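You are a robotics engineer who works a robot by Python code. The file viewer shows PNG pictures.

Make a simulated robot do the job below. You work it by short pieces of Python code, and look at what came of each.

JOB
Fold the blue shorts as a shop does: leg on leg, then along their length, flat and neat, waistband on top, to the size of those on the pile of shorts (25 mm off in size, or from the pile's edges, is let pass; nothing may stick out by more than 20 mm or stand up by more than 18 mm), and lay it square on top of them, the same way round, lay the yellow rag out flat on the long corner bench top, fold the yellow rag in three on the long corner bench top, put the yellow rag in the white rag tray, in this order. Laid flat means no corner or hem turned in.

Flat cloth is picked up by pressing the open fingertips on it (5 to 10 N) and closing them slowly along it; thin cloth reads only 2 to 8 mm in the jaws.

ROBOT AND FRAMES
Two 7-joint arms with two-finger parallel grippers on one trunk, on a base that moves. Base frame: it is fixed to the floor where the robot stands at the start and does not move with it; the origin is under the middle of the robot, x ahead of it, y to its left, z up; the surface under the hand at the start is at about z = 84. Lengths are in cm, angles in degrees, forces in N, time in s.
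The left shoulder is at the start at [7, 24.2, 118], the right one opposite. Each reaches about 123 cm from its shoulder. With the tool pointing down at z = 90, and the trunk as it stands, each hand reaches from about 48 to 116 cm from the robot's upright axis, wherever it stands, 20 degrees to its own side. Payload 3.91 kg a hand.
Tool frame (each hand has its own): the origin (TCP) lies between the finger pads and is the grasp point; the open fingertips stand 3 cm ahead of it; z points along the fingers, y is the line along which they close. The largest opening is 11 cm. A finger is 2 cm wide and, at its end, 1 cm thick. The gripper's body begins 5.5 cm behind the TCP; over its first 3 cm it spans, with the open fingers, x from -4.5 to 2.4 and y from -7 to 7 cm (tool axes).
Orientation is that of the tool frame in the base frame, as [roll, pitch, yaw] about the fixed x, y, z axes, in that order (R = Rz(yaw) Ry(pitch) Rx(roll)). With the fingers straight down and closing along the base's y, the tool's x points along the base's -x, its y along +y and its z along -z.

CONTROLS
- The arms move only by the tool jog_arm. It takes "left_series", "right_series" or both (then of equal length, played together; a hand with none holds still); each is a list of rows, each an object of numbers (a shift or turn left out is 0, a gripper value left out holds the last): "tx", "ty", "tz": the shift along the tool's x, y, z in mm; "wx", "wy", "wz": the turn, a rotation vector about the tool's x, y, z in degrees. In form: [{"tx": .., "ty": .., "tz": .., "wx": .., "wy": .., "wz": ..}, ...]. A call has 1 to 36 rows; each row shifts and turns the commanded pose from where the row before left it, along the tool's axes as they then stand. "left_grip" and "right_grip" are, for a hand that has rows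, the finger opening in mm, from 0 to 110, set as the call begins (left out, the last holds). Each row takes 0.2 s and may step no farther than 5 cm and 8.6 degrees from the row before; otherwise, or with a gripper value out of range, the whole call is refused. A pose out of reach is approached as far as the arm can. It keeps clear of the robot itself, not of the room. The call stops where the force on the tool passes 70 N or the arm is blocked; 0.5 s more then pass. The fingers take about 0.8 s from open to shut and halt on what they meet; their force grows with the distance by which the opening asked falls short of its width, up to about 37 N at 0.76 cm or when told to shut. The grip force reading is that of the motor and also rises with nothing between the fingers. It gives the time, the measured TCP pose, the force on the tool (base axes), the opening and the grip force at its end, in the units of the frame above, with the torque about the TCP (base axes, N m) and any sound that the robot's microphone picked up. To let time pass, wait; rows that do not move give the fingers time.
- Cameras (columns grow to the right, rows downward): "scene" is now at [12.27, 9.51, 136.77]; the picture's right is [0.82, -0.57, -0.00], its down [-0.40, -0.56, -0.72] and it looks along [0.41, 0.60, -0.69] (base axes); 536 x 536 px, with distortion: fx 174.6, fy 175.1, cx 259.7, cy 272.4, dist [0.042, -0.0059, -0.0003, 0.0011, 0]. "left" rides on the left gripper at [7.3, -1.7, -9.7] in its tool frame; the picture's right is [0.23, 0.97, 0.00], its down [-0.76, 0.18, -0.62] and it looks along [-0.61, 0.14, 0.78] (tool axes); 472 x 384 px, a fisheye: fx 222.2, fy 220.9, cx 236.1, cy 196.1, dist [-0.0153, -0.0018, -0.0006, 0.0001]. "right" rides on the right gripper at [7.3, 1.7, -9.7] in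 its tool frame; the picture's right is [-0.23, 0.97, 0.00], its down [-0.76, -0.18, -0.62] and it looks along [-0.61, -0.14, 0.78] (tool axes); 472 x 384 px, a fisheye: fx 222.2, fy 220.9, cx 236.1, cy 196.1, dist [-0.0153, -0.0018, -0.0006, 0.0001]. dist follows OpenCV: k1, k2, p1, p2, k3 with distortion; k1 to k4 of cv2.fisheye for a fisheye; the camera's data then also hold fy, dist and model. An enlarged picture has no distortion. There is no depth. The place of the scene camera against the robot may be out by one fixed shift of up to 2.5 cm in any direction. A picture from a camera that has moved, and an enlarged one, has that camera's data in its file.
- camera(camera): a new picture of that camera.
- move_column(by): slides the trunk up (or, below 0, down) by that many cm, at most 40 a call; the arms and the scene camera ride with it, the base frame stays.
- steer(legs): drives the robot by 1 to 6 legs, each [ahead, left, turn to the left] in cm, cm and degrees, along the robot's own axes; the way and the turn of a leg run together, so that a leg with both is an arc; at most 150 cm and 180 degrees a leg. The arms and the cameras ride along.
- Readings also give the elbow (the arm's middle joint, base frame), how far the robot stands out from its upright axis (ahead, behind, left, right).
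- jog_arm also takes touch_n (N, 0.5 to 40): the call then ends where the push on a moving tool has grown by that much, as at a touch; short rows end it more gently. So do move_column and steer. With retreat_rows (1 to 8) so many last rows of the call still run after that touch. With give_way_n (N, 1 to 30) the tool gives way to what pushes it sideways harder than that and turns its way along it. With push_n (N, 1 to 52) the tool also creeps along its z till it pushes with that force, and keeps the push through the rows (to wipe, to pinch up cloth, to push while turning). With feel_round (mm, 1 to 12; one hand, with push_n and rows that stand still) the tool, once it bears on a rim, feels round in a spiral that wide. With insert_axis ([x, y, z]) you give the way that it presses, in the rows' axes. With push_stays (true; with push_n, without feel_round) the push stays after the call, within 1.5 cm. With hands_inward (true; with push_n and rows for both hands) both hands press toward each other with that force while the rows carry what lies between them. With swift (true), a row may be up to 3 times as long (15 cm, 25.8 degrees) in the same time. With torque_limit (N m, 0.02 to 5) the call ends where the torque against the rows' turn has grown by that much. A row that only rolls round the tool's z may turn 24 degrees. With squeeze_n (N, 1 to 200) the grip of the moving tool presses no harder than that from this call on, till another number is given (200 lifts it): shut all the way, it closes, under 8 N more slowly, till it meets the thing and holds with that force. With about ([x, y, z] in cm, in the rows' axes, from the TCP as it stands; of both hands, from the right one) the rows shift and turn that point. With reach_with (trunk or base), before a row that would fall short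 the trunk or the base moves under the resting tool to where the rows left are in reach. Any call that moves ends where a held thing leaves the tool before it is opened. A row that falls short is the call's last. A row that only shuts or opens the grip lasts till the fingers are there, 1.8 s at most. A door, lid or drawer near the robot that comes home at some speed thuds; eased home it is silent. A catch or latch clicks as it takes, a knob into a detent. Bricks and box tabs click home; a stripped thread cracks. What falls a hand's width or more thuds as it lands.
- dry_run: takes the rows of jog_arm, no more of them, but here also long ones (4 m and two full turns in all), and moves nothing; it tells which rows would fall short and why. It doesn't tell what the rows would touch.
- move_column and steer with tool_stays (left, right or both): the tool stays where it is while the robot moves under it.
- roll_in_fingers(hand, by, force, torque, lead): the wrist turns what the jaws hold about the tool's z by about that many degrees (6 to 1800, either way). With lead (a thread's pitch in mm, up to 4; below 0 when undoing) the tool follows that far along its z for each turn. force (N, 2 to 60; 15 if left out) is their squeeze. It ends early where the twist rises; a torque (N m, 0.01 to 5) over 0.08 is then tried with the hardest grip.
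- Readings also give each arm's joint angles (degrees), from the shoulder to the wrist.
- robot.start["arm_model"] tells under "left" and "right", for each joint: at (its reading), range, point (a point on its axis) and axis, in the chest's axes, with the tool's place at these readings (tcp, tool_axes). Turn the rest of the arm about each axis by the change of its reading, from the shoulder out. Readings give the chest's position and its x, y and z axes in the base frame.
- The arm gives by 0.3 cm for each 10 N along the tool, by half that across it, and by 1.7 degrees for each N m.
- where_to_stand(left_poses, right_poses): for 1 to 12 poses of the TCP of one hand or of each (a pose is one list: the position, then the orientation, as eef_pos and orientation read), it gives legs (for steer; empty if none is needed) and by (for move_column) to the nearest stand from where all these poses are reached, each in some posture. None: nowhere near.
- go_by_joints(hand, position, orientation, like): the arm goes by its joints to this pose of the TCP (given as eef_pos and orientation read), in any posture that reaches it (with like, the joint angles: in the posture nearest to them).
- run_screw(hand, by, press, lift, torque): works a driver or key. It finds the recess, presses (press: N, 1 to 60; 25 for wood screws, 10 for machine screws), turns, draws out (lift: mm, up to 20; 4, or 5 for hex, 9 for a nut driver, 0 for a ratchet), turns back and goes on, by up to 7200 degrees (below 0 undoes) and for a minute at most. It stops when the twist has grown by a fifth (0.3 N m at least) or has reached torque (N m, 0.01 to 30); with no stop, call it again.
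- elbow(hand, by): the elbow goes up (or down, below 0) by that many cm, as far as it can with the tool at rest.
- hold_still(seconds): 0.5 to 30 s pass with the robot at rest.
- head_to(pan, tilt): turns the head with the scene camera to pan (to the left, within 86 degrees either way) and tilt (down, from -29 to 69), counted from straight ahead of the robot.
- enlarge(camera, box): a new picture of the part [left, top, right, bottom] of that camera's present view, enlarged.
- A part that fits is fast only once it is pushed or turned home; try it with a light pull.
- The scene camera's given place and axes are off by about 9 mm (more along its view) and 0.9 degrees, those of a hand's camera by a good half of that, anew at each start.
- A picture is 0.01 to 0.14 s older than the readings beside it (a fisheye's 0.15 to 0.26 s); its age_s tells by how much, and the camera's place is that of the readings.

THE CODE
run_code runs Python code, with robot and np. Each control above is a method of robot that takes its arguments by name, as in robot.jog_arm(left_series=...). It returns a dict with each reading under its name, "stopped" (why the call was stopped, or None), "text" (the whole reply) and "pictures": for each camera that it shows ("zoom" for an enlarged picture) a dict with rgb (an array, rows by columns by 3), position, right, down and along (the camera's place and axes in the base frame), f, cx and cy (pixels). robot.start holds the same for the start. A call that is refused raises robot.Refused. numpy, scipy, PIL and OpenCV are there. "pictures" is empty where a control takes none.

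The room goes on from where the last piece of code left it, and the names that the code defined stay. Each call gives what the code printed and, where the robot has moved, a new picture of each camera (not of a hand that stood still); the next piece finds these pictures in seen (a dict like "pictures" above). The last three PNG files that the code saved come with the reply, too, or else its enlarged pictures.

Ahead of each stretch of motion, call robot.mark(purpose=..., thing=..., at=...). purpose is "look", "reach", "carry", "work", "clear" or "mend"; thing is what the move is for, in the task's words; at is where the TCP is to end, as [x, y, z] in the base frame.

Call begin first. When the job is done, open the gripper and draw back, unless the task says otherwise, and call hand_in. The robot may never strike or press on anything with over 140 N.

Request:
begin()

```text
The code runs in /workdir/runs/start0.
t: 0.0
left_eef_pos: [44.72, 63.3, 115.02]
left_orientation: [-179.9, -0.1, 180.0]
left_ft_force: [0.8, 0.3, 1.2]
left_ft_torque: [0.03, -0.01, -0.01]
left_width: 10.99
left_finger_force: 0.0
left_joint angles: [32.1, 122.6, -32.3, 123.5, 115.0, -78.4, 13.3]
left_elbow: [-4.82, 70.99, 143.06]
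right_eef_pos: [73.89, 0.51, 113.04]
right_orientation: [-179.9, -0.1, -179.9]
right_ft_force: [0.7, -0.1, 0.9]
right_ft_torque: [-0.06, 0.01, -0.01]
right_width: 10.99
right_finger_force: 0.0
right_joint angles: [85.6, 25.3, -68.4, 101.1, -90.5, 109.9, -105.2]
right_elbow: [57.08, -44.0, 115.55]
trunk travel left (down, up): [-62.5, 31.5]
robot x, y, heading: [0.24, 0.08, -0.2]
stands out: [79.5, 27.0, 80.4, 52.7]
chest position: [0.74, 0.37, 117.92]
chest axes: [[1.0, 0.0, -0.0069], [0.0, 1.0, -0.0035], [0.0069, 0.0035, 1.0]]
head pan, tilt: [55.0, 43.2]
at 0 s; pictures: scene, right, left
```

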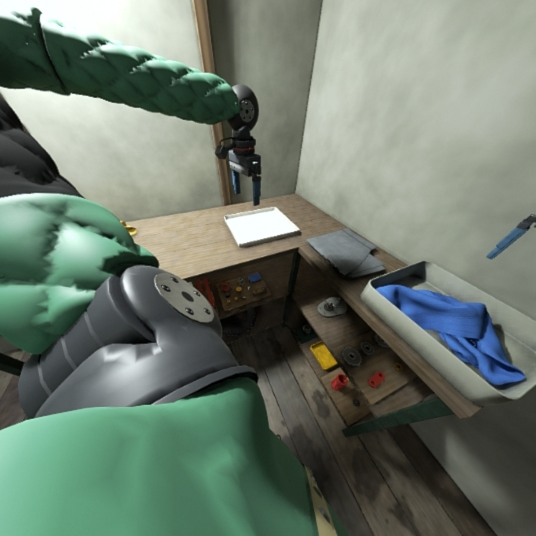

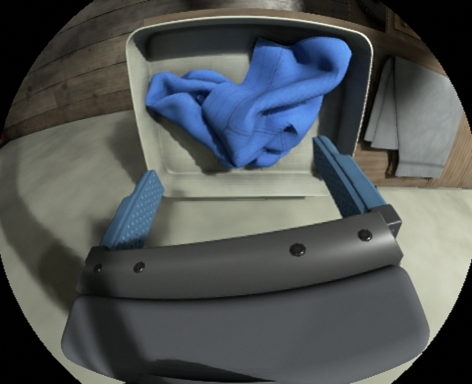

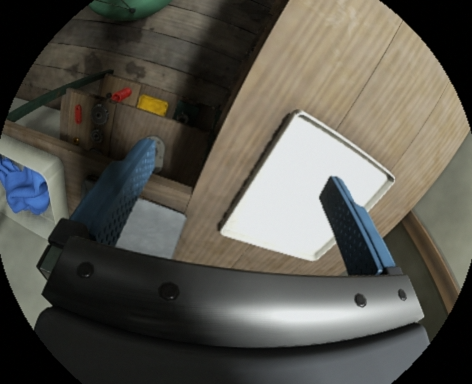

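```python
import pprint
s=robot.start
for k,v in s.items():
    if k not in('pictures',):
        print(k, ':', v if k!='text' else '...')
for k,p in s['pictures'].items():
    print(k,{a:(b if a!='rgb' else b.shape) for a,b in p.items()})
print([m for m in dir(robot) if not m.startswith('_')])
r=robot.enlarge(camera='scene',box=[290,200,410,320])
r=robot.enlarge(camera='scene',box=[340,240,536,436])
r=robot.enlarge(camera='scene',box=[100,160,320,300])
print(r['text'])
for k,p in r['pictures'].items():
    print(k,{a:(b if a!='rgb' else b.shape) for a,b in p.items()})
```

```text
stopped : None
text : ...
t : 0.0
left_eef_pos : [44.72, 63.3, 115.02]
left_orientation : [-179.9, -0.1, 180.0]
left_ft_force : [0.8, 0.3, 1.2]
left_ft_torque : [0.03, -0.01, -0.01]
left_width : 10.99
left_finger_force : 0.0
left_joint angles : [32.1, 122.6, -32.3, 123.5, 115.0, -78.4, 13.3]
left_elbow : [-4.82, 70.99, 143.06]
right_eef_pos : [73.89, 0.51, 113.04]
right_orientation : [-179.9, -0.1, -179.9]
right_ft_force : [0.7, -0.1, 0.9]
right_ft_torque : [-0.06, 0.01, -0.01]
right_width : 10.99
right_finger_force : 0.0
right_joint angles : [85.6, 25.3, -68.4, 101.1, -90.5, 109.9, -105.2]
right_elbow : [57.08, -44.0, 115.55]
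trunk travel left (down, up) : [-62.5, 31.5]
robot x, y, heading : [0.24, 0.08, -0.2]
stands out : [79.5, 27.0, 80.4, 52.7]
chest position : [0.74, 0.37, 117.92]
chest axes : [[1.0, 0.0, -0.0069], [0.0, 1.0, -0.0035], [0.0069, 0.0035, 1.0]]
head pan, tilt : [55.0, 43.2]
arm_model : {'left': {'at': [32.05, 122.57, -32.27, 123.48, 115.0, -78.43, 13.32], 'range': [[-66.0, 170.0], [-23.0, 147.0], [-147.0, 147.0], [2.0, 144.0], [-164.0, 164.0], [-115.0, 115.0], [-172.0, 172.0]], 'point': [[6.18, 15.18, 0.17], [6.18, 23.84, 0.2], [1.49, 37.49, 7.62], [-5.9, 70.4, 25.2], [10.43, 70.0, 23.74], [42.88, 62.39, 17.31], [42.95, 62.42, 11.81]], 'axis': [[0.0, -1.0, -0.0035], [0.8439, -0.0018, 0.5366], [0.2889, -0.8411, -0.4572], [-0.0682, 0.4583, -0.8862], [-0.9559, 0.2244, 0.1896], [-0.2302, -0.9731, -0.0086], [-0.0129, -0.0058, 0.9999]], 'slides': [False, False, False, False, False, False, False], 'tcp': [43.12, 62.5, -1.69], 'tool_axes': [[-0.9999, -0.0001, -0.0129], [-0.0001, 1.0, 0.0058], [0.0129, 0.0058, -0.9999]]}, 'right': {'at': [85.62, 25.35, -68.43, 101.07, -90.51, 109.85, -105.17], 'range': [[-66.0, 170.0], [-23.0, 147.0], [-147.0, 147.0], [2.0, 144.0], [-164.0, 164.0], [-115.0, 115.0], [-172.0, 172.0]], 'point': [[6.18, -16.0, 0.06], [6.18, -24.66, 0.03], [20.81, -31.6, -1.01], [56.51, -44.68, -2.17], [63.95, -31.18, 3.4], [72.16, -0.43, 15.21], [72.23, -0.4, 9.71]], 'axis': [[0.0, -1.0, -0.0035], [-0.0694, 0.0034, -0.9976], [0.9015, -0.4279, -0.0642], [-0.0924, -0.3355, 0.9375], [0.2418, 0.9058, 0.348], [-0.9651, 0.2618, -0.011], [0.013, 0.0058, -0.9999]], 'slides': [False, False, False, False, False, False, False], 'tcp': [72.41, -0.32, -3.79], 'tool_axes': [[-0.9999, 0.0001, -0.013], [0.0, 1.0, 0.0058], [0.013, 0.0058, -0.9999]]}}
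scene {'position': array([ 12.27,   9.51, 136.77]), 'right': array([ 0.8195, -0.573 , -0.0037]), 'down': array([-0.3972, -0.5634, -0.7244]), 'along': array([ 0.413 ,  0.5951, -0.6894]), 'f': 174.6, 'cx': 259.7, 'cy': 272.4, 'fy': 175.1, 'dist': array([ 0.042 , -0.0059, -0.0003,  0.0011,  0.    ]), 'model': 'radial', 'age_s': 0.045, 'rgb': (536, 536, 3)}
right {'position': array([ 66.61,   2.17, 122.73]), 'right': array([ 0.226 ,  0.9741, -0.0014]), 'down': array([ 0.7623, -0.1759,  0.6229]), 'along': array([ 0.6066, -0.1418, -0.7822]), 'f': 222.2, 'cx': 236.1, 'cy': 196.1, 'fy': 220.9, 'dist': array([-0.0153, -0.0018, -0.0006,  0.0001]), 'model': 'fisheye', 'age_s': 0.189, 'rgb': (384, 472, 3)}
left {'position': array([ 37.49,  61.6 , 124.72]), 'right': array([-2.288e-01,  9.734e-01, -1.000e-04]), 'down': array([0.7619, 0.1792, 0.6223]), 'along': array([ 0.6059,  0.1423, -0.7827]), 'f': 222.2, 'cx': 236.1, 'cy': 196.1, 'fy': 220.9, 'dist': array([-0.0153, -0.0018, -0.0006,  0.0001]), 'model': 'fisheye', 'age_s': 0.208, 'rgb': (384, 472, 3)}
['Refused', 'start']
2.49 times; it has an f, cx and cy of its own
zoom {'position': array([ 12.27,   9.51, 136.77]), 'right': array([ 0.8195, -0.573 , -0.0037]), 'down': array([-0.3972, -0.5634, -0.7244]), 'along': array([ 0.413 ,  0.5951, -0.6894]), 'f': 434.7, 'cx': 386.9, 'cy': 370.7, 'age_s': 0.045, 'rgb': (536, 536, 3)}
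at 0 s; pictures: 002_zoom.png, 003_zoom.png, 004_zoom.png
```

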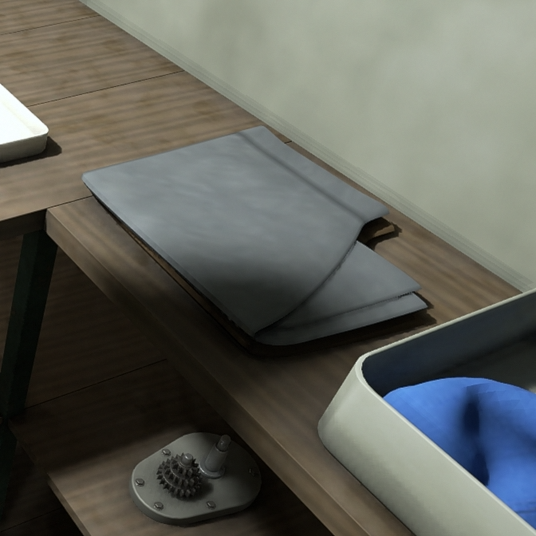

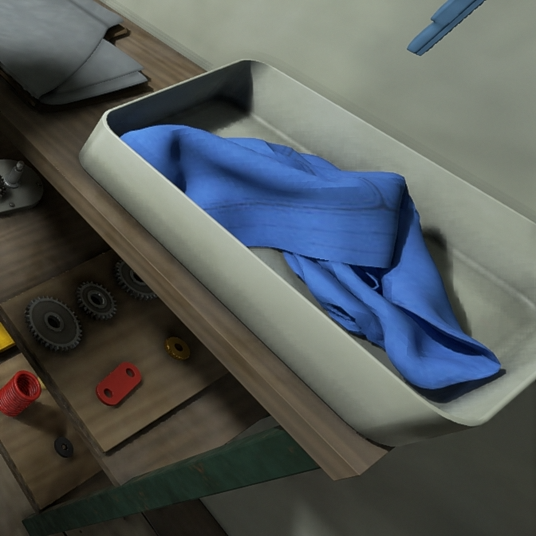

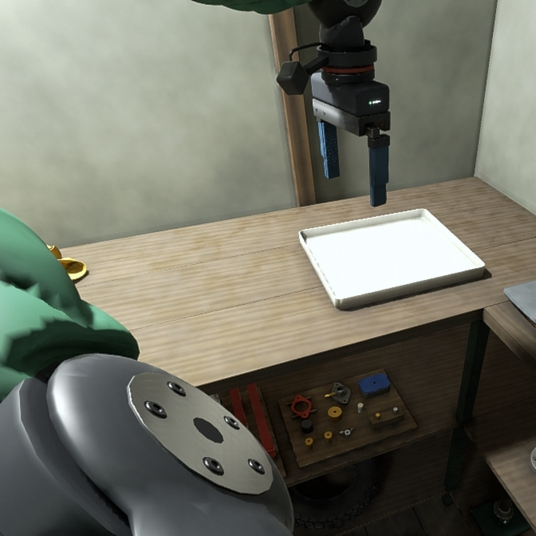

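```python
import cv2, numpy as np
from PIL import Image
from scipy.spatial.transform import Rotation as Rot
np.set_printoptions(precision=2,suppress=True,linewidth=160)
def proj(p,P):
    P=np.asarray(P,float); sh=P.shape[:-1]
    d=P.reshape(-1,3)-np.asarray(p['position'])
    X=d@np.asarray(p['right']);Y=d@np.asarray(p['down']);Z=d@np.asarray(p['along'])
    f=p['f'];fy=p.get('fy',f);m=p.get('model')
    if m=='fisheye':
        r=np.hypot(X,Y);th=np.arctan2(r,Z);k=p['dist']
        td=th*(1+k[0]*th**2+k[1]*th**4+k[2]*th**6+k[3]*th**8)
        s=td/np.maximum(r,1e-9);u=X*s;v=Y*s
        bad=th>1.45
    else:
        Zs=np.maximum(Z,1e-6);x=X/Zs;y=Y/Zs;bad=Z<1e-3
        if m is not None:
            k1,k2,p1,p2,k3=p['dist'];r2=x*x+y*y;bad|=r2>5.5
            c=1+k1*r2+k2*r2**2+k3*r2**3
            u=x*c+2*p1*x*y+p2*(r2+2*x*x);v=y*c+p1*(r2+2*y*y)+2*p2*x*y
        else:u,v=x,y
    uv=np.stack([u*f+p['cx'],v*fy+p['cy']],-1);uv[bad]=-1e4
    return uv.reshape(sh+(2,))
def ray(p,u,v):
    f=p['f'];fy=p.get('fy',f);m=p.get('model')
    a=(u-p['cx'])/f;b=(v-p['cy'])/fy
    if m=='fisheye':
        td=np.hypot(a,b);th=td;k=p['dist']
        for i in range(20): th=td/(1+k[0]*th**2+k[1]*th**4+k[2]*th**6+k[3]*th**8)
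        s=np.sin(th)/max(td,1e-9);d=np.array([a*s,b*s,np.cos(th)])
    elif m is not None:
        k1,k2,p1,p2,k3=p['dist'];x,y=a,b
        for i in range(50):
            r2=x*x+y*y;c=1+k1*r2+k2*r2**2+k3*r2**3
            x,y=(a-2*p1*x*y-p2*(r2+2*x*x))/c,(b-p1*(r2+2*y*y)-2*p2*x*y)/c
        d=np.array([x,y,1.])
    else:d=np.array([a,b,1.])
    w=d[0]*np.asarray(p['right'])+d[1]*np.asarray(p['down'])+d[2]*np.asarray(p['along'])
    return w/np.linalg.norm(w)
def onz(p,u,v,z):
    d=ray(p,u,v);o=np.asarray(p['position']);return o+d*(z-o[2])/d[2]
def tri(*obs):
    A=np.zeros((3,3));b=np.zeros(3);L=[]
    for p,u,v in obs:
        d=ray(p,u,v);o=np.asarray(p['position']);M=np.eye(3)-np.outer(d,d);A+=M;b+=M@o;L.append((M,o))
    X=np.linalg.solve(A,b)
    return X,[round(float(np.linalg.norm(M@(X-o))),2) for M,o in L]
def topview(p,x0,x1,y0,y1,z,s=6,grid=10,name=None,gain=1.0):
    # picture: x to the right, y up
    xs=np.arange(x0,x1,1/s);ys=np.arange(y1,y0,-1/s)
    XX,YY=np.meshgrid(xs,ys);uv=proj(p,np.stack([XX,YY,np.full_like(XX,z)],-1)).astype(np.float32)
    im=cv2.remap(np.ascontiguousarray(p['rgb']),uv[...,0],uv[...,1],cv2.INTER_CUBIC)
    im=np.clip(im*gain,0,255).astype(np.uint8)
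    if grid:
        ov=im.copy()
        for x in np.arange(np.ceil(x0/grid)*grid,x1,grid):
            c=int(round((x-x0)*s));cv2.line(ov,(c,0),(c,im.shape[0]),(255,255,0),1)
        for y in np.arange(np.ceil(y0/grid)*grid,y1,grid):
            c=int(round((y1-y)*s));cv2.line(ov,(0,c),(im.shape[1],c),(255,255,0),1)
        im=cv2.addWeighted(ov,0.3,im,0.7,0)
        for x in np.arange(np.ceil(x0/grid)*grid,x1,grid):
            cv2.putText(im,'%g'%x,(int((x-x0)*s)+2,11),0,0.36,(255,0,0),1)
        for y in np.arange(np.ceil(y0/grid)*grid,y1,grid):
            cv2.putText(im,'%g'%y,(1,int((y1-y)*s)-2),0,0.36,(255,0,0),1)
    if name: Image.fromarray(im).save(name)
    return im
P0=robot.start['pictures']
topview(P0['scene'],-40,120,-50,150,84,s=4.5,name='a.png')
topview(P0['right'],30,120,-50,90,84,s=6,name='b.png')
topview(P0['left'],-10,120,0,140,84,s=6,name='c.png')
```

```text
at 0 s; pictures: a.png, b.png, c.png
```

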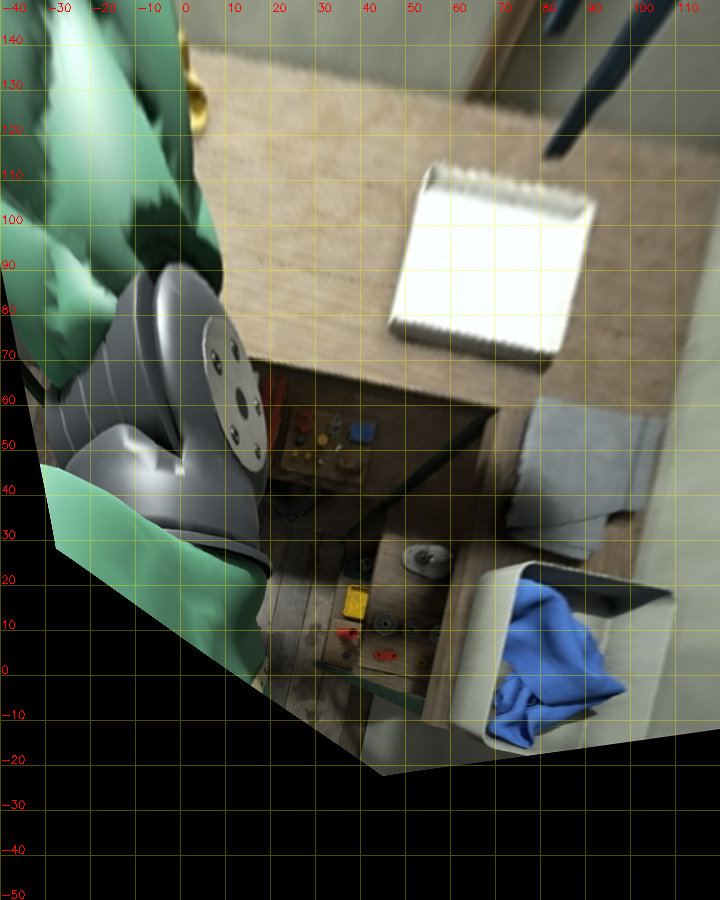

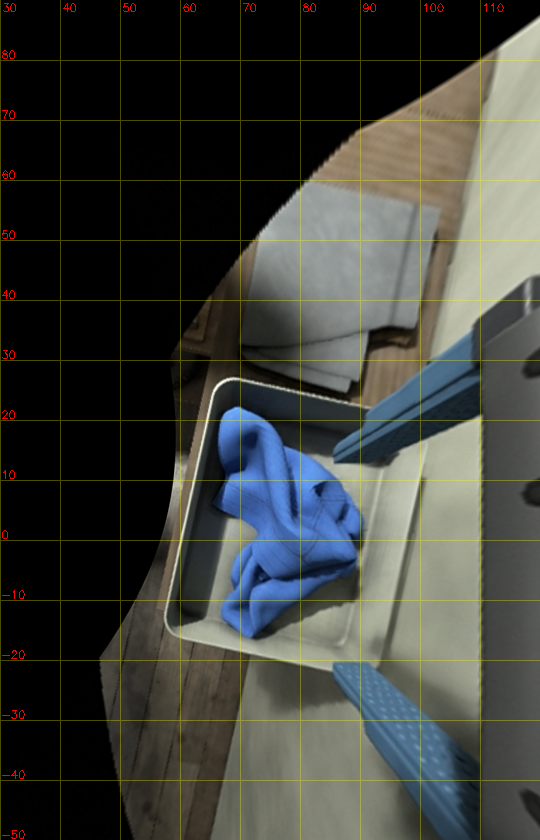

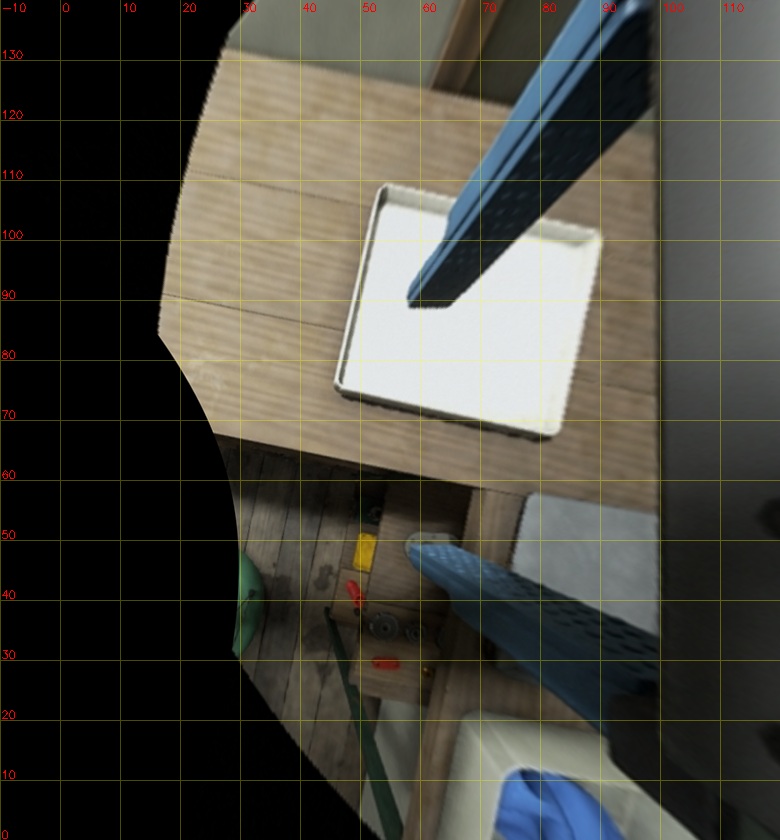

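```python
r=robot.enlarge(camera='right',box=[135,20,365,190]);Z1=r['pictures']['zoom']
r=robot.enlarge(camera='right',box=[352,45,472,190]);Z2=r['pictures']['zoom']
r=robot.enlarge(camera='scene',box=[300,215,395,290]);Z3=r['pictures']['zoom']
```

```text
at 0 s; pictures: 005_zoom.png, 006_zoom.png, 007_zoom.png
```

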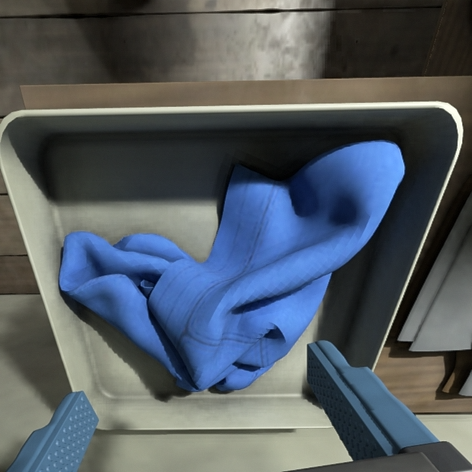

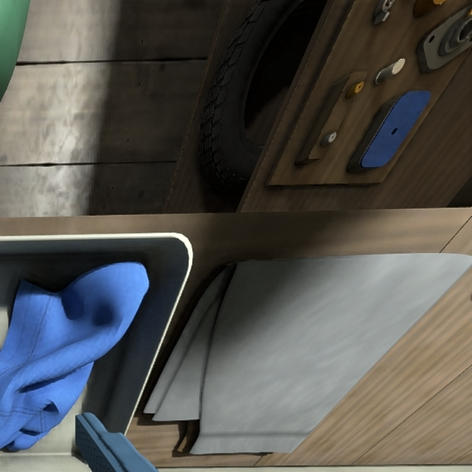

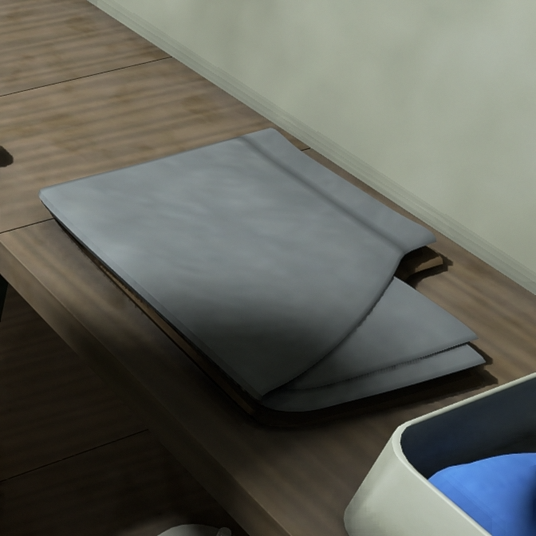

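```python
robot.mark(purpose='look',thing='long corner bench top and yellow rag',at=[44.7,63.3,115])
r=robot.head_to(pan=84,tilt=35)
print(r['text'])
```

```text
t: 1.3
left_eef_pos: [44.77, 63.34, 115.07]
left_orientation: [-179.9, -0.1, 180.0]
left_ft_force: [0.0, -0.1, -0.3]
left_ft_torque: [-0.04, 0.0, 0.01]
left_width: 10.99
left_finger_force: 0.0
left_joint angles: [32.1, 122.6, -32.3, 123.5, 115.1, -78.5, 13.3]
left_elbow: [-4.82, 70.99, 143.06]
right_eef_pos: [73.9, 0.53, 113.04]
right_orientation: [-179.9, -0.1, -179.9]
right_ft_force: [-0.5, -0.1, -0.3]
right_ft_torque: [-0.01, 0.01, -0.01]
right_width: 10.99
right_finger_force: 0.1
right_joint angles: [85.6, 25.3, -68.5, 101.0, -90.5, 109.9, -105.2]
right_elbow: [57.17, -44.09, 115.26]
trunk travel left (down, up): [-62.5, 31.5]
robot x, y, heading: [0.24, 0.08, -0.2]
stands out: [79.6, 27.0, 80.3, 52.6]
chest position: [0.74, 0.37, 117.92]
chest axes: [[1.0, 0.0, -0.0069], [0.0, 1.0, -0.0035], [0.0069, 0.0035, 1.0]]
head pan, tilt: [83.9, 35.0]
at 1 s; pictures: scene
```

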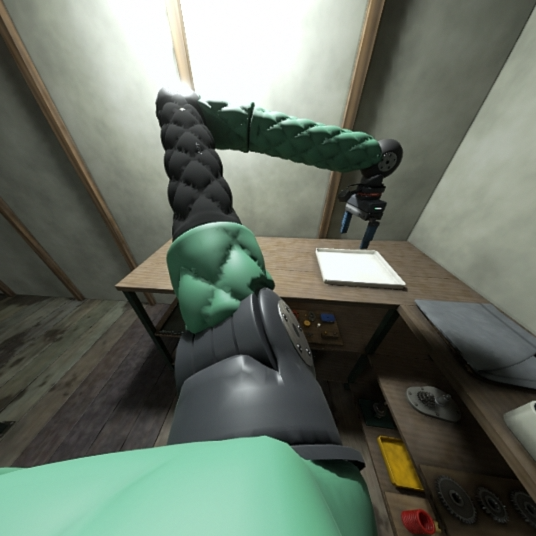

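```python
S1=seen['scene']
topview(S1,-80,130,20,170,84,s=4.5,name='a.png')
for nm,uv in dict(fl=(116,286),bl=(170,239),br=(409,241),inner=(401,303)).items(): print(nm,onz(S1,*uv,84))
print(onz(P0['scene'],298,193,84),onz(P0['scene'],300,247,84))
```

```text
fl [-54.78  85.8   84.  ]
bl [-45.89 138.92  84.  ]
br [121.18 114.22  84.  ]
inner [71.83 59.93 84.  ]
[123.33 114.04  84.  ] [71.64 58.61 84.  ]
at 1 s; pictures: a.png
```

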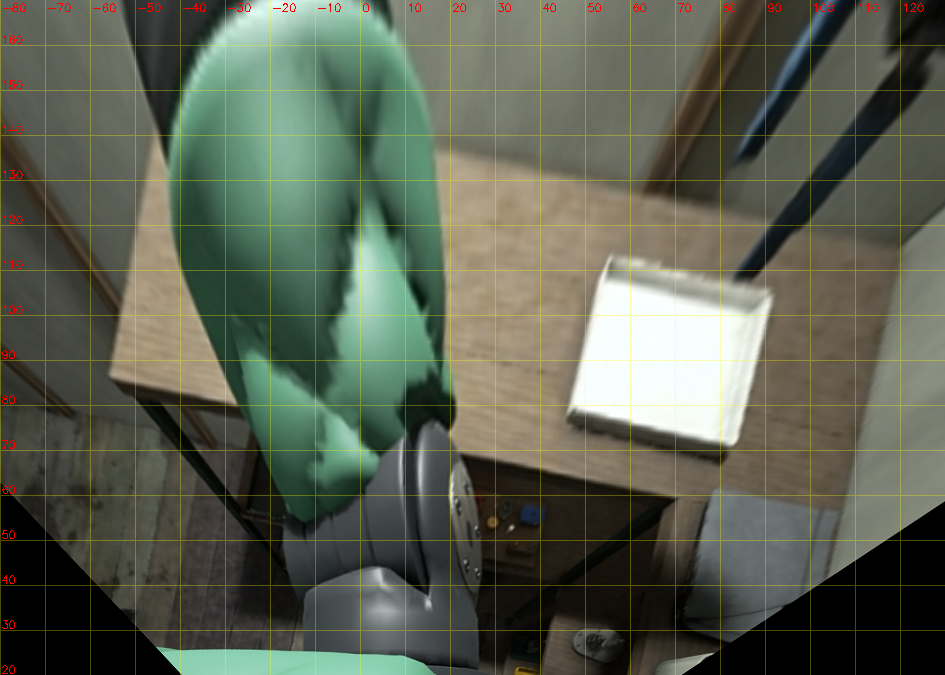

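```python
r=robot.enlarge(camera='right',box=[195,70,315,190]);Z4=r['pictures']['zoom']
r=robot.enlarge(camera='right',box=[235,20,355,140]);Z5=r['pictures']['zoom']
r=robot.enlarge(camera='right',box=[135,50,255,170]);Z6=r['pictures']['zoom']
def up(p,name,k=2,gain=1.0,gam=1.0):
    im=p['rgb'].astype(np.float32)/255
    im=np.clip((im**gam)*gain,0,1)
    im=cv2.resize((im*255).astype(np.uint8),None,fx=k,fy=k,interpolation=cv2.INTER_CUBIC)
    Image.fromarray(im).save(name)
up(Z4,'a.png');up(Z5,'b.png');up(Z6,'c.png')
```

```text
at 1 s; pictures: a.png, b.png, c.png
```

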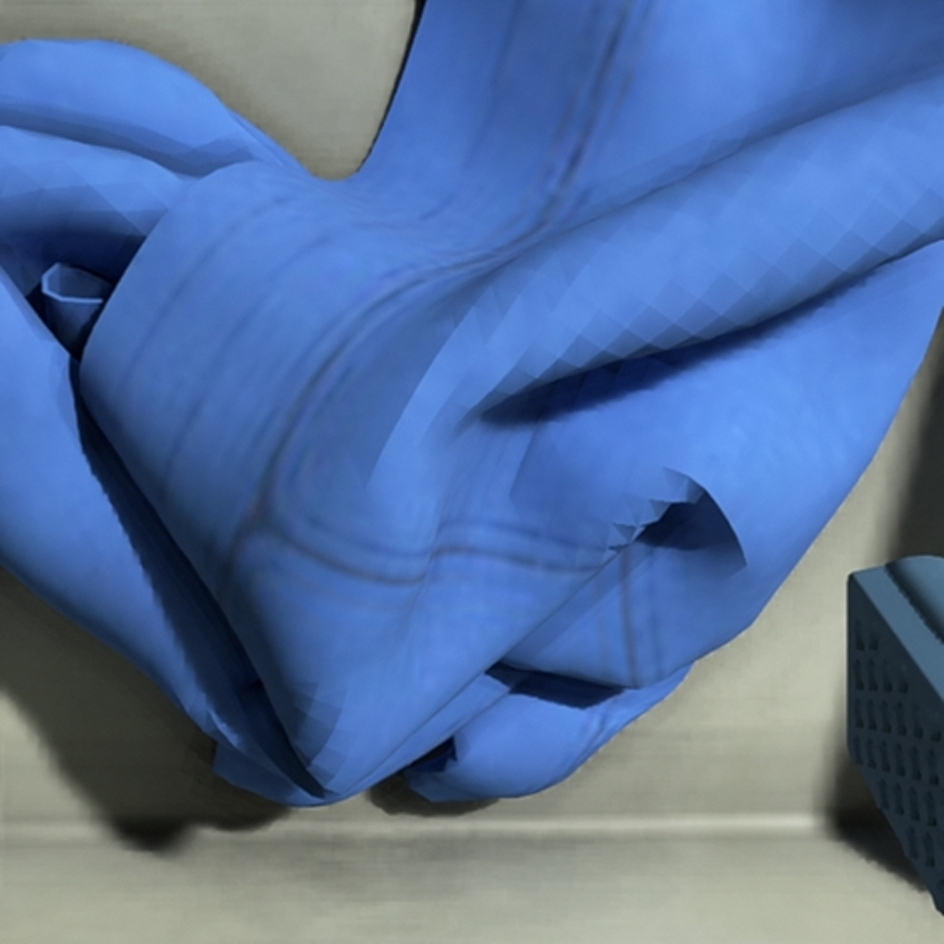

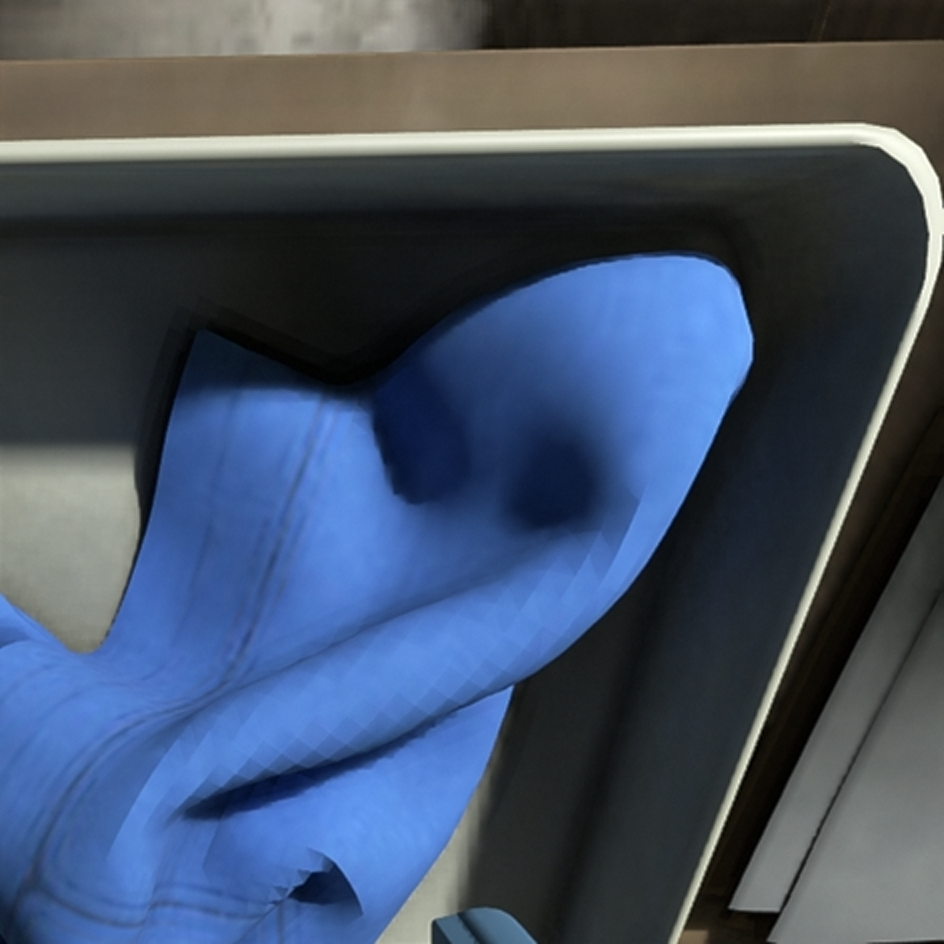

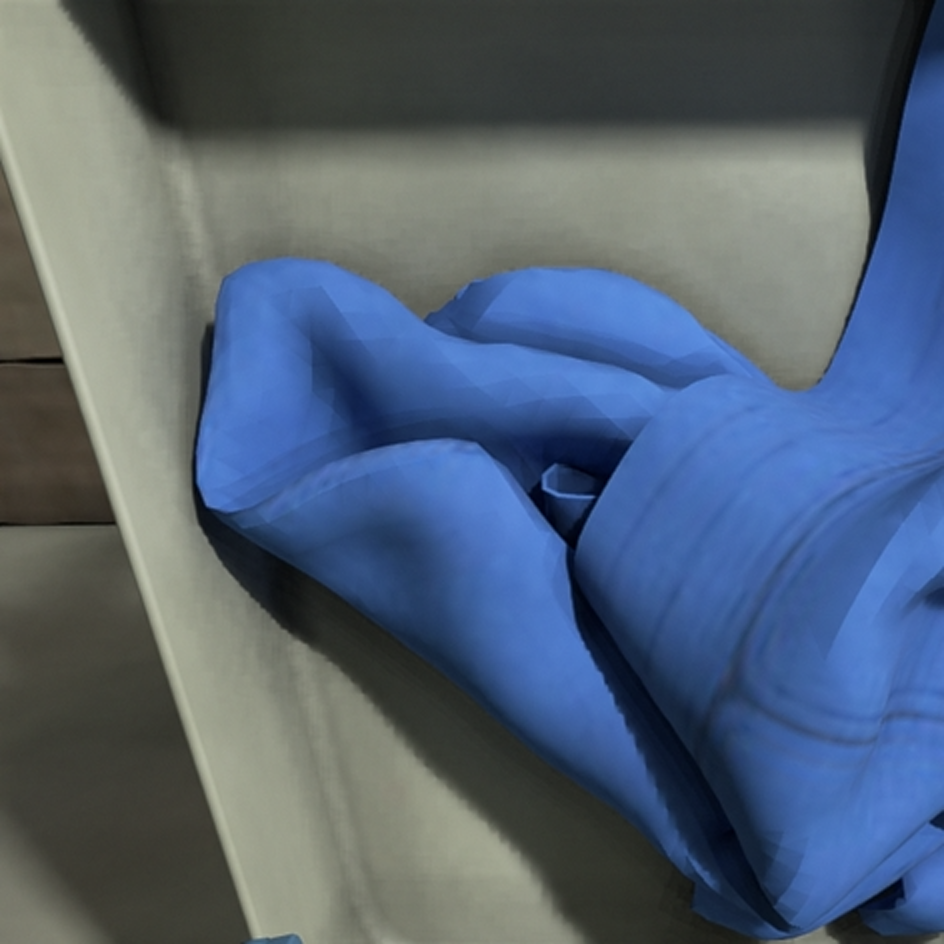

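```python
r=robot.enlarge(camera='left',box=[0,120,130,250]);ZL1=r['pictures']['zoom']
r=robot.enlarge(camera='left',box=[90,150,230,290]);ZL2=r['pictures']['zoom']
r=robot.enlarge(camera='scene',box=[400,270,536,406]);ZS=r['pictures']['zoom']
```

```text
at 1 s; pictures: 013_zoom.png, 014_zoom.png, 015_zoom.png
```

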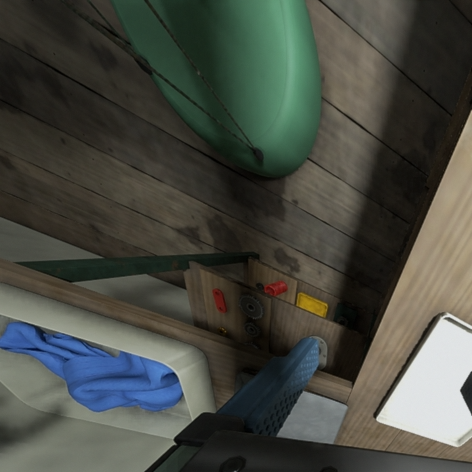

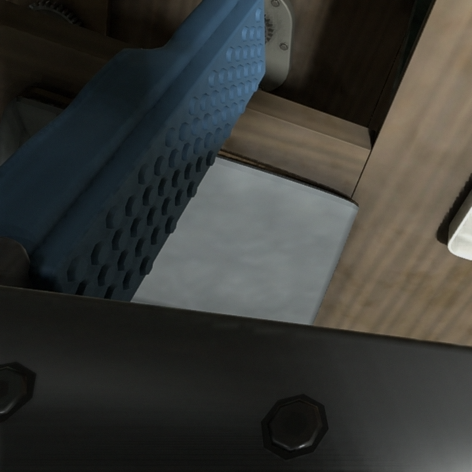

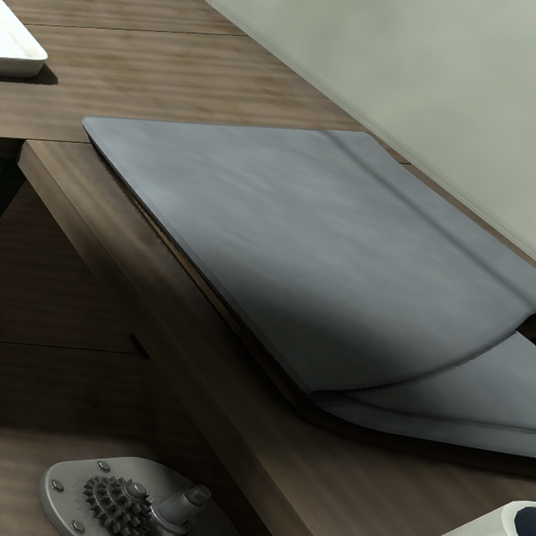

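```python
print('pile near-left',tri((ZL2,357,206),(Z3,39,194)))
print('pile near-right',tri((Z2,235,262),(Z3,262,396)))
print('waist far right',tri((Z2,190,453),(Z3,437,243)))
print('waist far left',tri((Z2,293,452),(Z3,273,128)))
print('hem1',tri((Z2,152,419),(Z3,478,338)),'hem2',tri((Z2,143,412),(Z3,486,362)))
print('inner corner',tri((ZL2,370,150),(ZS,25,140)))
print('bin rim corner',tri((Z2,187,239),(Z3,398,430)), tri((Z2,187,239),(ZL1,205,352)))
print('wing end corner',tri((Z1,21,85),(P0['scene'],463,418)))
print('cloth tip',tri((Z1,200,391),(P0['scene'],483,304)), tri((Z1,62,288),(P0['scene'],526,378)))
for z in(84,85,86,87): print('cornerA',onz(Z5,205/2,328/2,z), 'inner pt',onz(Z5,320/2,398/2,z),'edge',onz(Z5,110/2,640/2,z))
# bench directions
a=onz(P0['left'],290,0,84);b=onz(ZL2,370,150,84);print(a,b,np.degrees(np.arctan2(*(b-a)[1::-1])))
a=onz(Z1,21,85,84);c=onz(Z2,400,209,84);print(a,c,np.degrees(np.arctan2(*(c-a)[1::-1])))
for z in (15,25,30): print('base tip',onz(ZL1,275,178,z),onz(ZL1,321,100,z))
```

```text
pile near-left (array([75.45, 58.37, 87.04]), [0.04, 0.04])
pile near-right (array([69.69, 31.13, 86.46]), [0.52, 0.52])
waist far right (array([97.77, 34.3 , 86.1 ]), [0.42, 0.42])
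waist far left (array([101.78,  53.18,  86.56]), [0.6, 0.6])
hem1 (array([88.68, 25.84, 86.09]), [0.51, 0.51]) hem2 (array([87.14, 24.24, 85.73]), [0.46, 0.46])
inner corner (array([70.57, 58.73, 84.32]), [0.35, 0.35])
bin rim corner (array([66.47, 21.64, 92.64]), [0.84, 0.84]) (array([66.22, 24.48, 86.44]), [0.01, 0.01])
wing end corner (array([ 55.58, -11.45,  82.21]), [0.34, 0.34])
cloth tip (array([84.58, -1.45, 92.58]), [0.31, 0.31]) (array([ 71.1 , -13.81,  88.84]), [0.09, 0.09])
cornerA [65.37  6.41 84.  ] inner pt [67.76  9.62 84.  ] edge [72.7   2.01 84.  ]
cornerA [65.4  6.3 85. ] inner pt [67.73  9.43 85.  ] edge [72.55  2.02 85.  ]
cornerA [65.43  6.19 86.  ] inner pt [67.7   9.24 86.  ] edge [72.39  2.02 86.  ]
cornerA [65.46  6.09 87.  ] inner pt [67.67  9.05 87.  ] edge [72.23  2.03 87.  ]
[25.49 68.12 84.  ] [71.27 58.6  84.  ] -11.751162385026035
[ 56.03 -11.2   84.  ] [69.08 48.68 84.  ] 77.70492548482453
base tip [27.42 12.16 15.  ] [ 5.03 30.11 15.  ]
base tip [28.33 16.67 25.  ] [ 7.99 32.98 25.  ]
base tip [28.79 18.92 30.  ] [ 9.46 34.42 30.  ]
at 1 s; pictures: none, as the robot has not moved
```

```python
ANG=np.radians(-12.0)
U=np.array([np.cos(ANG),np.sin(ANG),0]);V=np.array([-np.sin(ANG),np.cos(ANG),0]);ZZ=np.array([0,0,1.])
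def W(u,v,z): return U*u+V*v+ZZ*z
def RM(P): P=np.asarray(P,float);return np.stack([P@U,P@V,P[...,2]],-1)
def Rdown(yaw,tilt=0,side=0):
    # yaw: heading of the hand (base deg); tilt: fingers lean forward; side: fingers lean to the hand's left
    R0=np.diag([-1.,1,-1])
    return Rot.from_euler('z',yaw,degrees=True).as_matrix()@Rot.from_euler('x',side,degrees=True).as_matrix()@Rot.from_euler('y',-tilt,degrees=True).as_matrix()@R0
ST=dict(robot.start)
def upd(r):
    for k,v in r.items():
        if k not in('pictures',): ST[k]=v
    return r
def pose(h): return np.array(ST[h+'_eef_pos'],float),Rot.from_euler('xyz',ST[h+'_orientation'],degrees=True).as_matrix()
def eul(R): return [float(x) for x in Rot.from_matrix(R).as_euler('xyz',degrees=True)]
def brief(r=None):
    r=r or ST
    print('t',r.get('t'),'stopped',r.get('stopped'))
    for h in('left','right'):
        if h+'_eef_pos' in r:
            print(' ',h,'pos',r[h+'_eef_pos'],'room',RM(r[h+'_eef_pos']),'ori',r[h+'_orientation'],'F',r[h+'_ft_force'],'w',r[h+'_width'],'gf',r[h+'_finger_force'],'\n     q',r[h+'_joint angles'],'elbow',RM(r[h+'_elbow']))
    print('  robot',r.get('robot x, y, heading'),'chest',r.get('chest position'))
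from scipy.ndimage import gaussian_filter1d
def densify(p0,R0,wps,M=60):
    P=[p0];Rs=[R0];cur=(p0,R0)
    for p,R in wps:
        p=np.asarray(p,float);R=cur[1] if R is None else R
        w=Rot.from_matrix(cur[1].T@R).as_rotvec()
        for t in np.linspace(0,1,M+1)[1:]:
            P.append(cur[0]+(p-cur[0])*t);Rs.append(cur[1]@Rot.from_rotvec(w*t).as_matrix())
        cur=(p,R)
    return np.array(P),np.array(Rs)
def plan(paths,v=4.0,w=7.5,smooth=0.6,ease=2.0,nmin=1):
    # paths: {hand:[(p,R),...]} equal numbers of waypoints; returns {hand:(P,Rs)} sampled per row
    D={h:densify(*pose(h),wp) for h,wp in paths.items()}
    c=0
    for h,(P,Rs) in D.items():
        dp=np.linalg.norm(np.diff(P,axis=0),axis=1)/v
        dr=np.degrees(Rot.from_matrix(np.einsum('nji,njk->nik',Rs[:-1],Rs[1:])).magnitude())/w
        c=np.maximum(c,np.maximum(dp,dr))
    s=np.concatenate([[0],np.cumsum(c+1e-9)]);T=s[-1]
    n=max(nmin,int(np.ceil(T+ease)))
    k=np.arange(n)+0.5
    vel=np.minimum(1,np.minimum(k,n-k)/max(ease,1e-6)) if ease>0 else np.ones(n)
    ss=np.concatenate([[0],np.cumsum(vel)]);ss=ss/ss[-1]*T
    out={}
    for h,(P,Rs) in D.items():
        g=np.linspace(0,T,400)
        Pg=np.stack([np.interp(g,s,P[:,i]) for i in range(3)],1)
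        if smooth>0 and T>0.5:
            sg=min(smooth/T*400,40);pad=int(4*sg)+1
            E=np.concatenate([2*Pg[0]-Pg[pad:0:-1],Pg,2*Pg[-1]-Pg[-2:-pad-2:-1]])
            Pg=gaussian_filter1d(E,sg,axis=0)[pad:-pad]
        Pn=np.stack([np.interp(ss,g,Pg[:,i]) for i in range(3)],1);Pn[0]=P[0];Pn[-1]=P[-1]
        from scipy.spatial.transform import Slerp
        Rn=Slerp(s,Rot.from_matrix(Rs))(np.clip(ss,0,T)).as_matrix()
        out[h]=(Pn,Rn)
    return out
def torows(P,Rs):
    rows=[]
    for i in range(len(P)-1):
        t=Rs[i].T@(P[i+1]-P[i])*10;w=np.degrees(Rot.from_matrix(Rs[i].T@Rs[i+1]).as_rotvec())
        rows.append(dict(zip(('tx','ty','tz','wx','wy','wz'),[round(float(x),3) for x in (*t,*w)])))
    return rows
def dry(paths,**kw):
    pl=plan(paths,**kw);a={h+'_series':torows(*pl[h]) for h in pl}
    n=len(list(a.values())[0])
    if n>36:
        k=int(np.ceil(n/36));idx=list(range(0,n,k))+[n]
        a={h+'_series':torows(pl[h][0][idx],pl[h][1][idx]) for h in pl}
    r=robot.dry_run(**a);print(n,'rows:',r['text']);return r
def go(paths,grips={},v=4.0,w=7.5,smooth=0.6,ease=2.0,nmin=1,tail=0,show=True,**kw):
    pl=plan(paths,v,w,smooth,ease,nmin);rows={h:torows(*pl[h])+[{'tx':0}]*tail for h in pl}
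    n=len(list(rows.values())[0]);m=int(np.ceil(n/36));k=int(np.ceil(n/m))
    for i in range(0,n,k):
        a={h+'_series':rows[h][i:i+k] for h in rows}
        if i==0:
            for h,g in grips.items(): a[h+'_grip']=g
        r=upd(robot.jog_arm(**a,**kw))
        if r['stopped']: break
    if show: brief(r)
    return r
def topr(p,u0,u1,v0,v1,z,s=8,grid=10,name=None,gain=1.0,gam=1.0,marks=None,polys=None):
    us=np.arange(u0,u1,1/s);vs=np.arange(v1,v0,-1/s)
    UU,VV=np.meshgrid(us,vs);Pw=UU[...,None]*U+VV[...,None]*V+z*ZZ
    uv=proj(p,Pw).astype(np.float32)
    im=cv2.remap(np.ascontiguousarray(p['rgb']),uv[...,0],uv[...,1],cv2.INTER_CUBIC)
    im=np.clip(((im/255.)**gam)*255*gain,0,255).astype(np.uint8)
    px=lambda u,v:(int(round((u-u0)*s)),int(round((v1-v)*s)))
    if grid:
        ov=im.copy();gu=np.arange(np.ceil(u0/grid)*grid,u1,grid);gv=np.arange(np.ceil(v0/grid)*grid,v1,grid)
        for x in gu: cv2.line(ov,px(x,v0),px(x,v1),(255,255,0),1)
        for y in gv: cv2.line(ov,px(u0,y),px(u1,y),(255,255,0),1)
        im=cv2.addWeighted(ov,0.25,im,0.75,0)
        for x in gu: cv2.putText(im,'%g'%x,(px(x,0)[0]+2,11),0,0.4,(255,0,0),1)
        for y in gv: cv2.putText(im,'%g'%y,(1,px(0,y)[1]-2),0,0.4,(255,0,0),1)
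    for m in (marks or []): cv2.drawMarker(im,px(m[0],m[1]),(255,0,255),cv2.MARKER_CROSS,10,1)
    for pl in (polys or []): cv2.polylines(im,[np.array([px(q[0],q[1]) for q in pl],np.int32)],True,(255,60,60),1)
    if name: Image.fromarray(im).save(name)
    return im
print('rim',RM(onz(Z5,102,78,92.6)),RM(onz(Z5,102,70,92.6)),'floor edge',RM(onz(Z5,102,112,84.3)),'A',RM([65.4,6.3,85]))
topr(P0['right'],50,100,-12,42,85.5,s=16,grid=5,name='a.png',gam=0.8)
topr(Z3,52,100,35,80,86.5,s=18,grid=5,name='b.png',gam=0.8)
topr(Z2,52,100,35,80,86.5,s=18,grid=5,name='c.png',gam=0.8)
```

```text
rim [60.32 18.8  92.6 ] [60.09 18.79 92.6 ] floor edge [60.43 19.66 84.3 ] A [62.66 19.76 85.  ]
at 1 s; pictures: a.png, b.png, c.png
```

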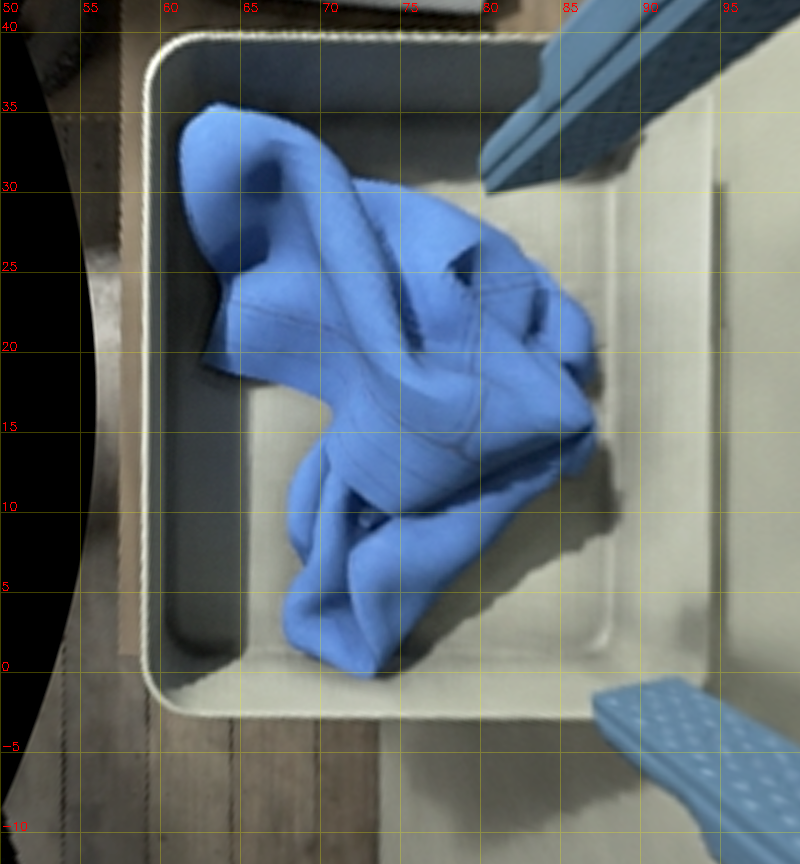

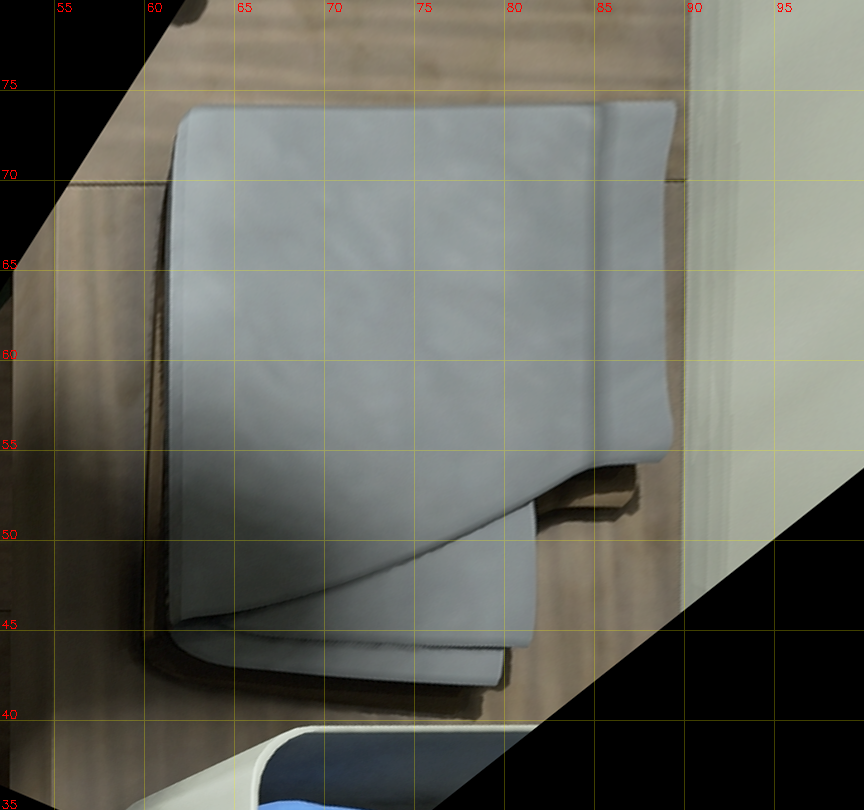

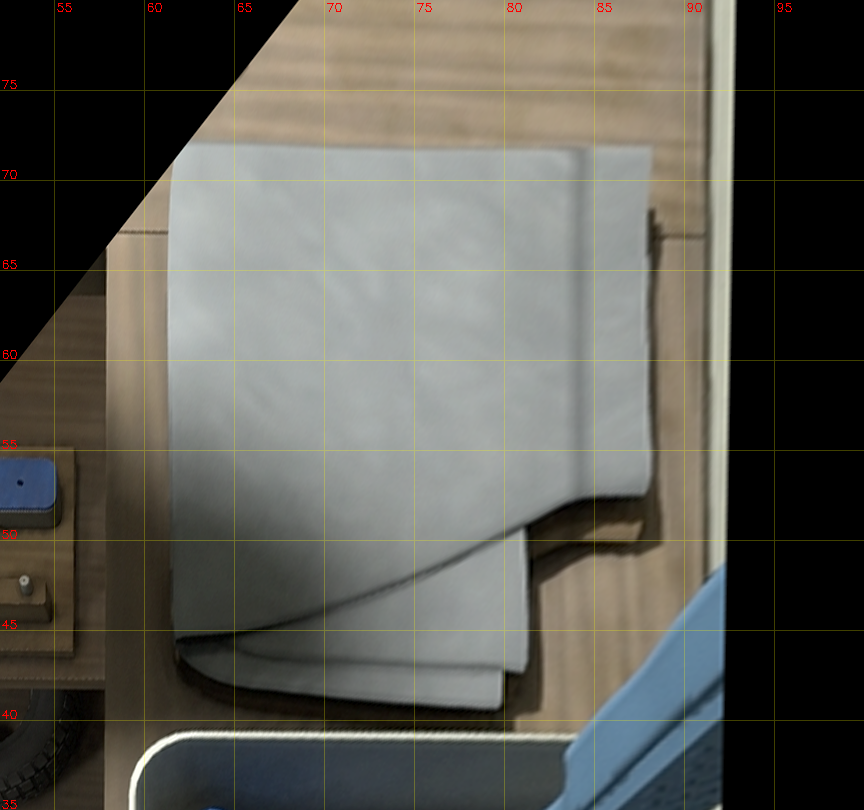

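```python
pA=W(66.2,21.3,87.4);RA=Rdown(-24)
dry({'right':[(pA+[0,0,11],RA),(pA,RA)]})
robot.mark(purpose='reach',thing='blue shorts (waistband corner)',at=[float(x) for x in pA])
r=go({'right':[(pA+[0,0,11],RA)]},grips={'right':42},v=3.5)
z=robot.enlarge(camera='right',box=[130,60,330,260]);ZA=z['pictures']['zoom']
```

```text
9 rows: every row is in reach
t 3.7 stopped None
  left pos [44.8, 63.37, 115.05] room [ 30.65  71.3  115.05] ori [-179.9, -0.1, 180.0] F [0.3, -0.3, 0.4] w 10.99 gf 0.1 
     q [32.1, 122.6, -32.0, 123.3, 115.3, -78.8, 13.3] elbow [-19.41  68.45 142.9 ]
  right pos [69.26, 6.91, 98.51] room [66.31 21.16 98.51] ori [-179.8, 0.0, 156.0] F [0.9, 0.1, 0.5] w 4.24 gf 0.0 
     q [86.3, 23.5, -85.2, 105.9, -92.7, 93.9, -73.7] elbow [ 65.43 -29.49 114.9 ]
  robot [0.24, 0.08, -0.2] chest [0.78, 0.42, 117.63]
at 4 s; pictures: scene, right, 018_zoom.png
```

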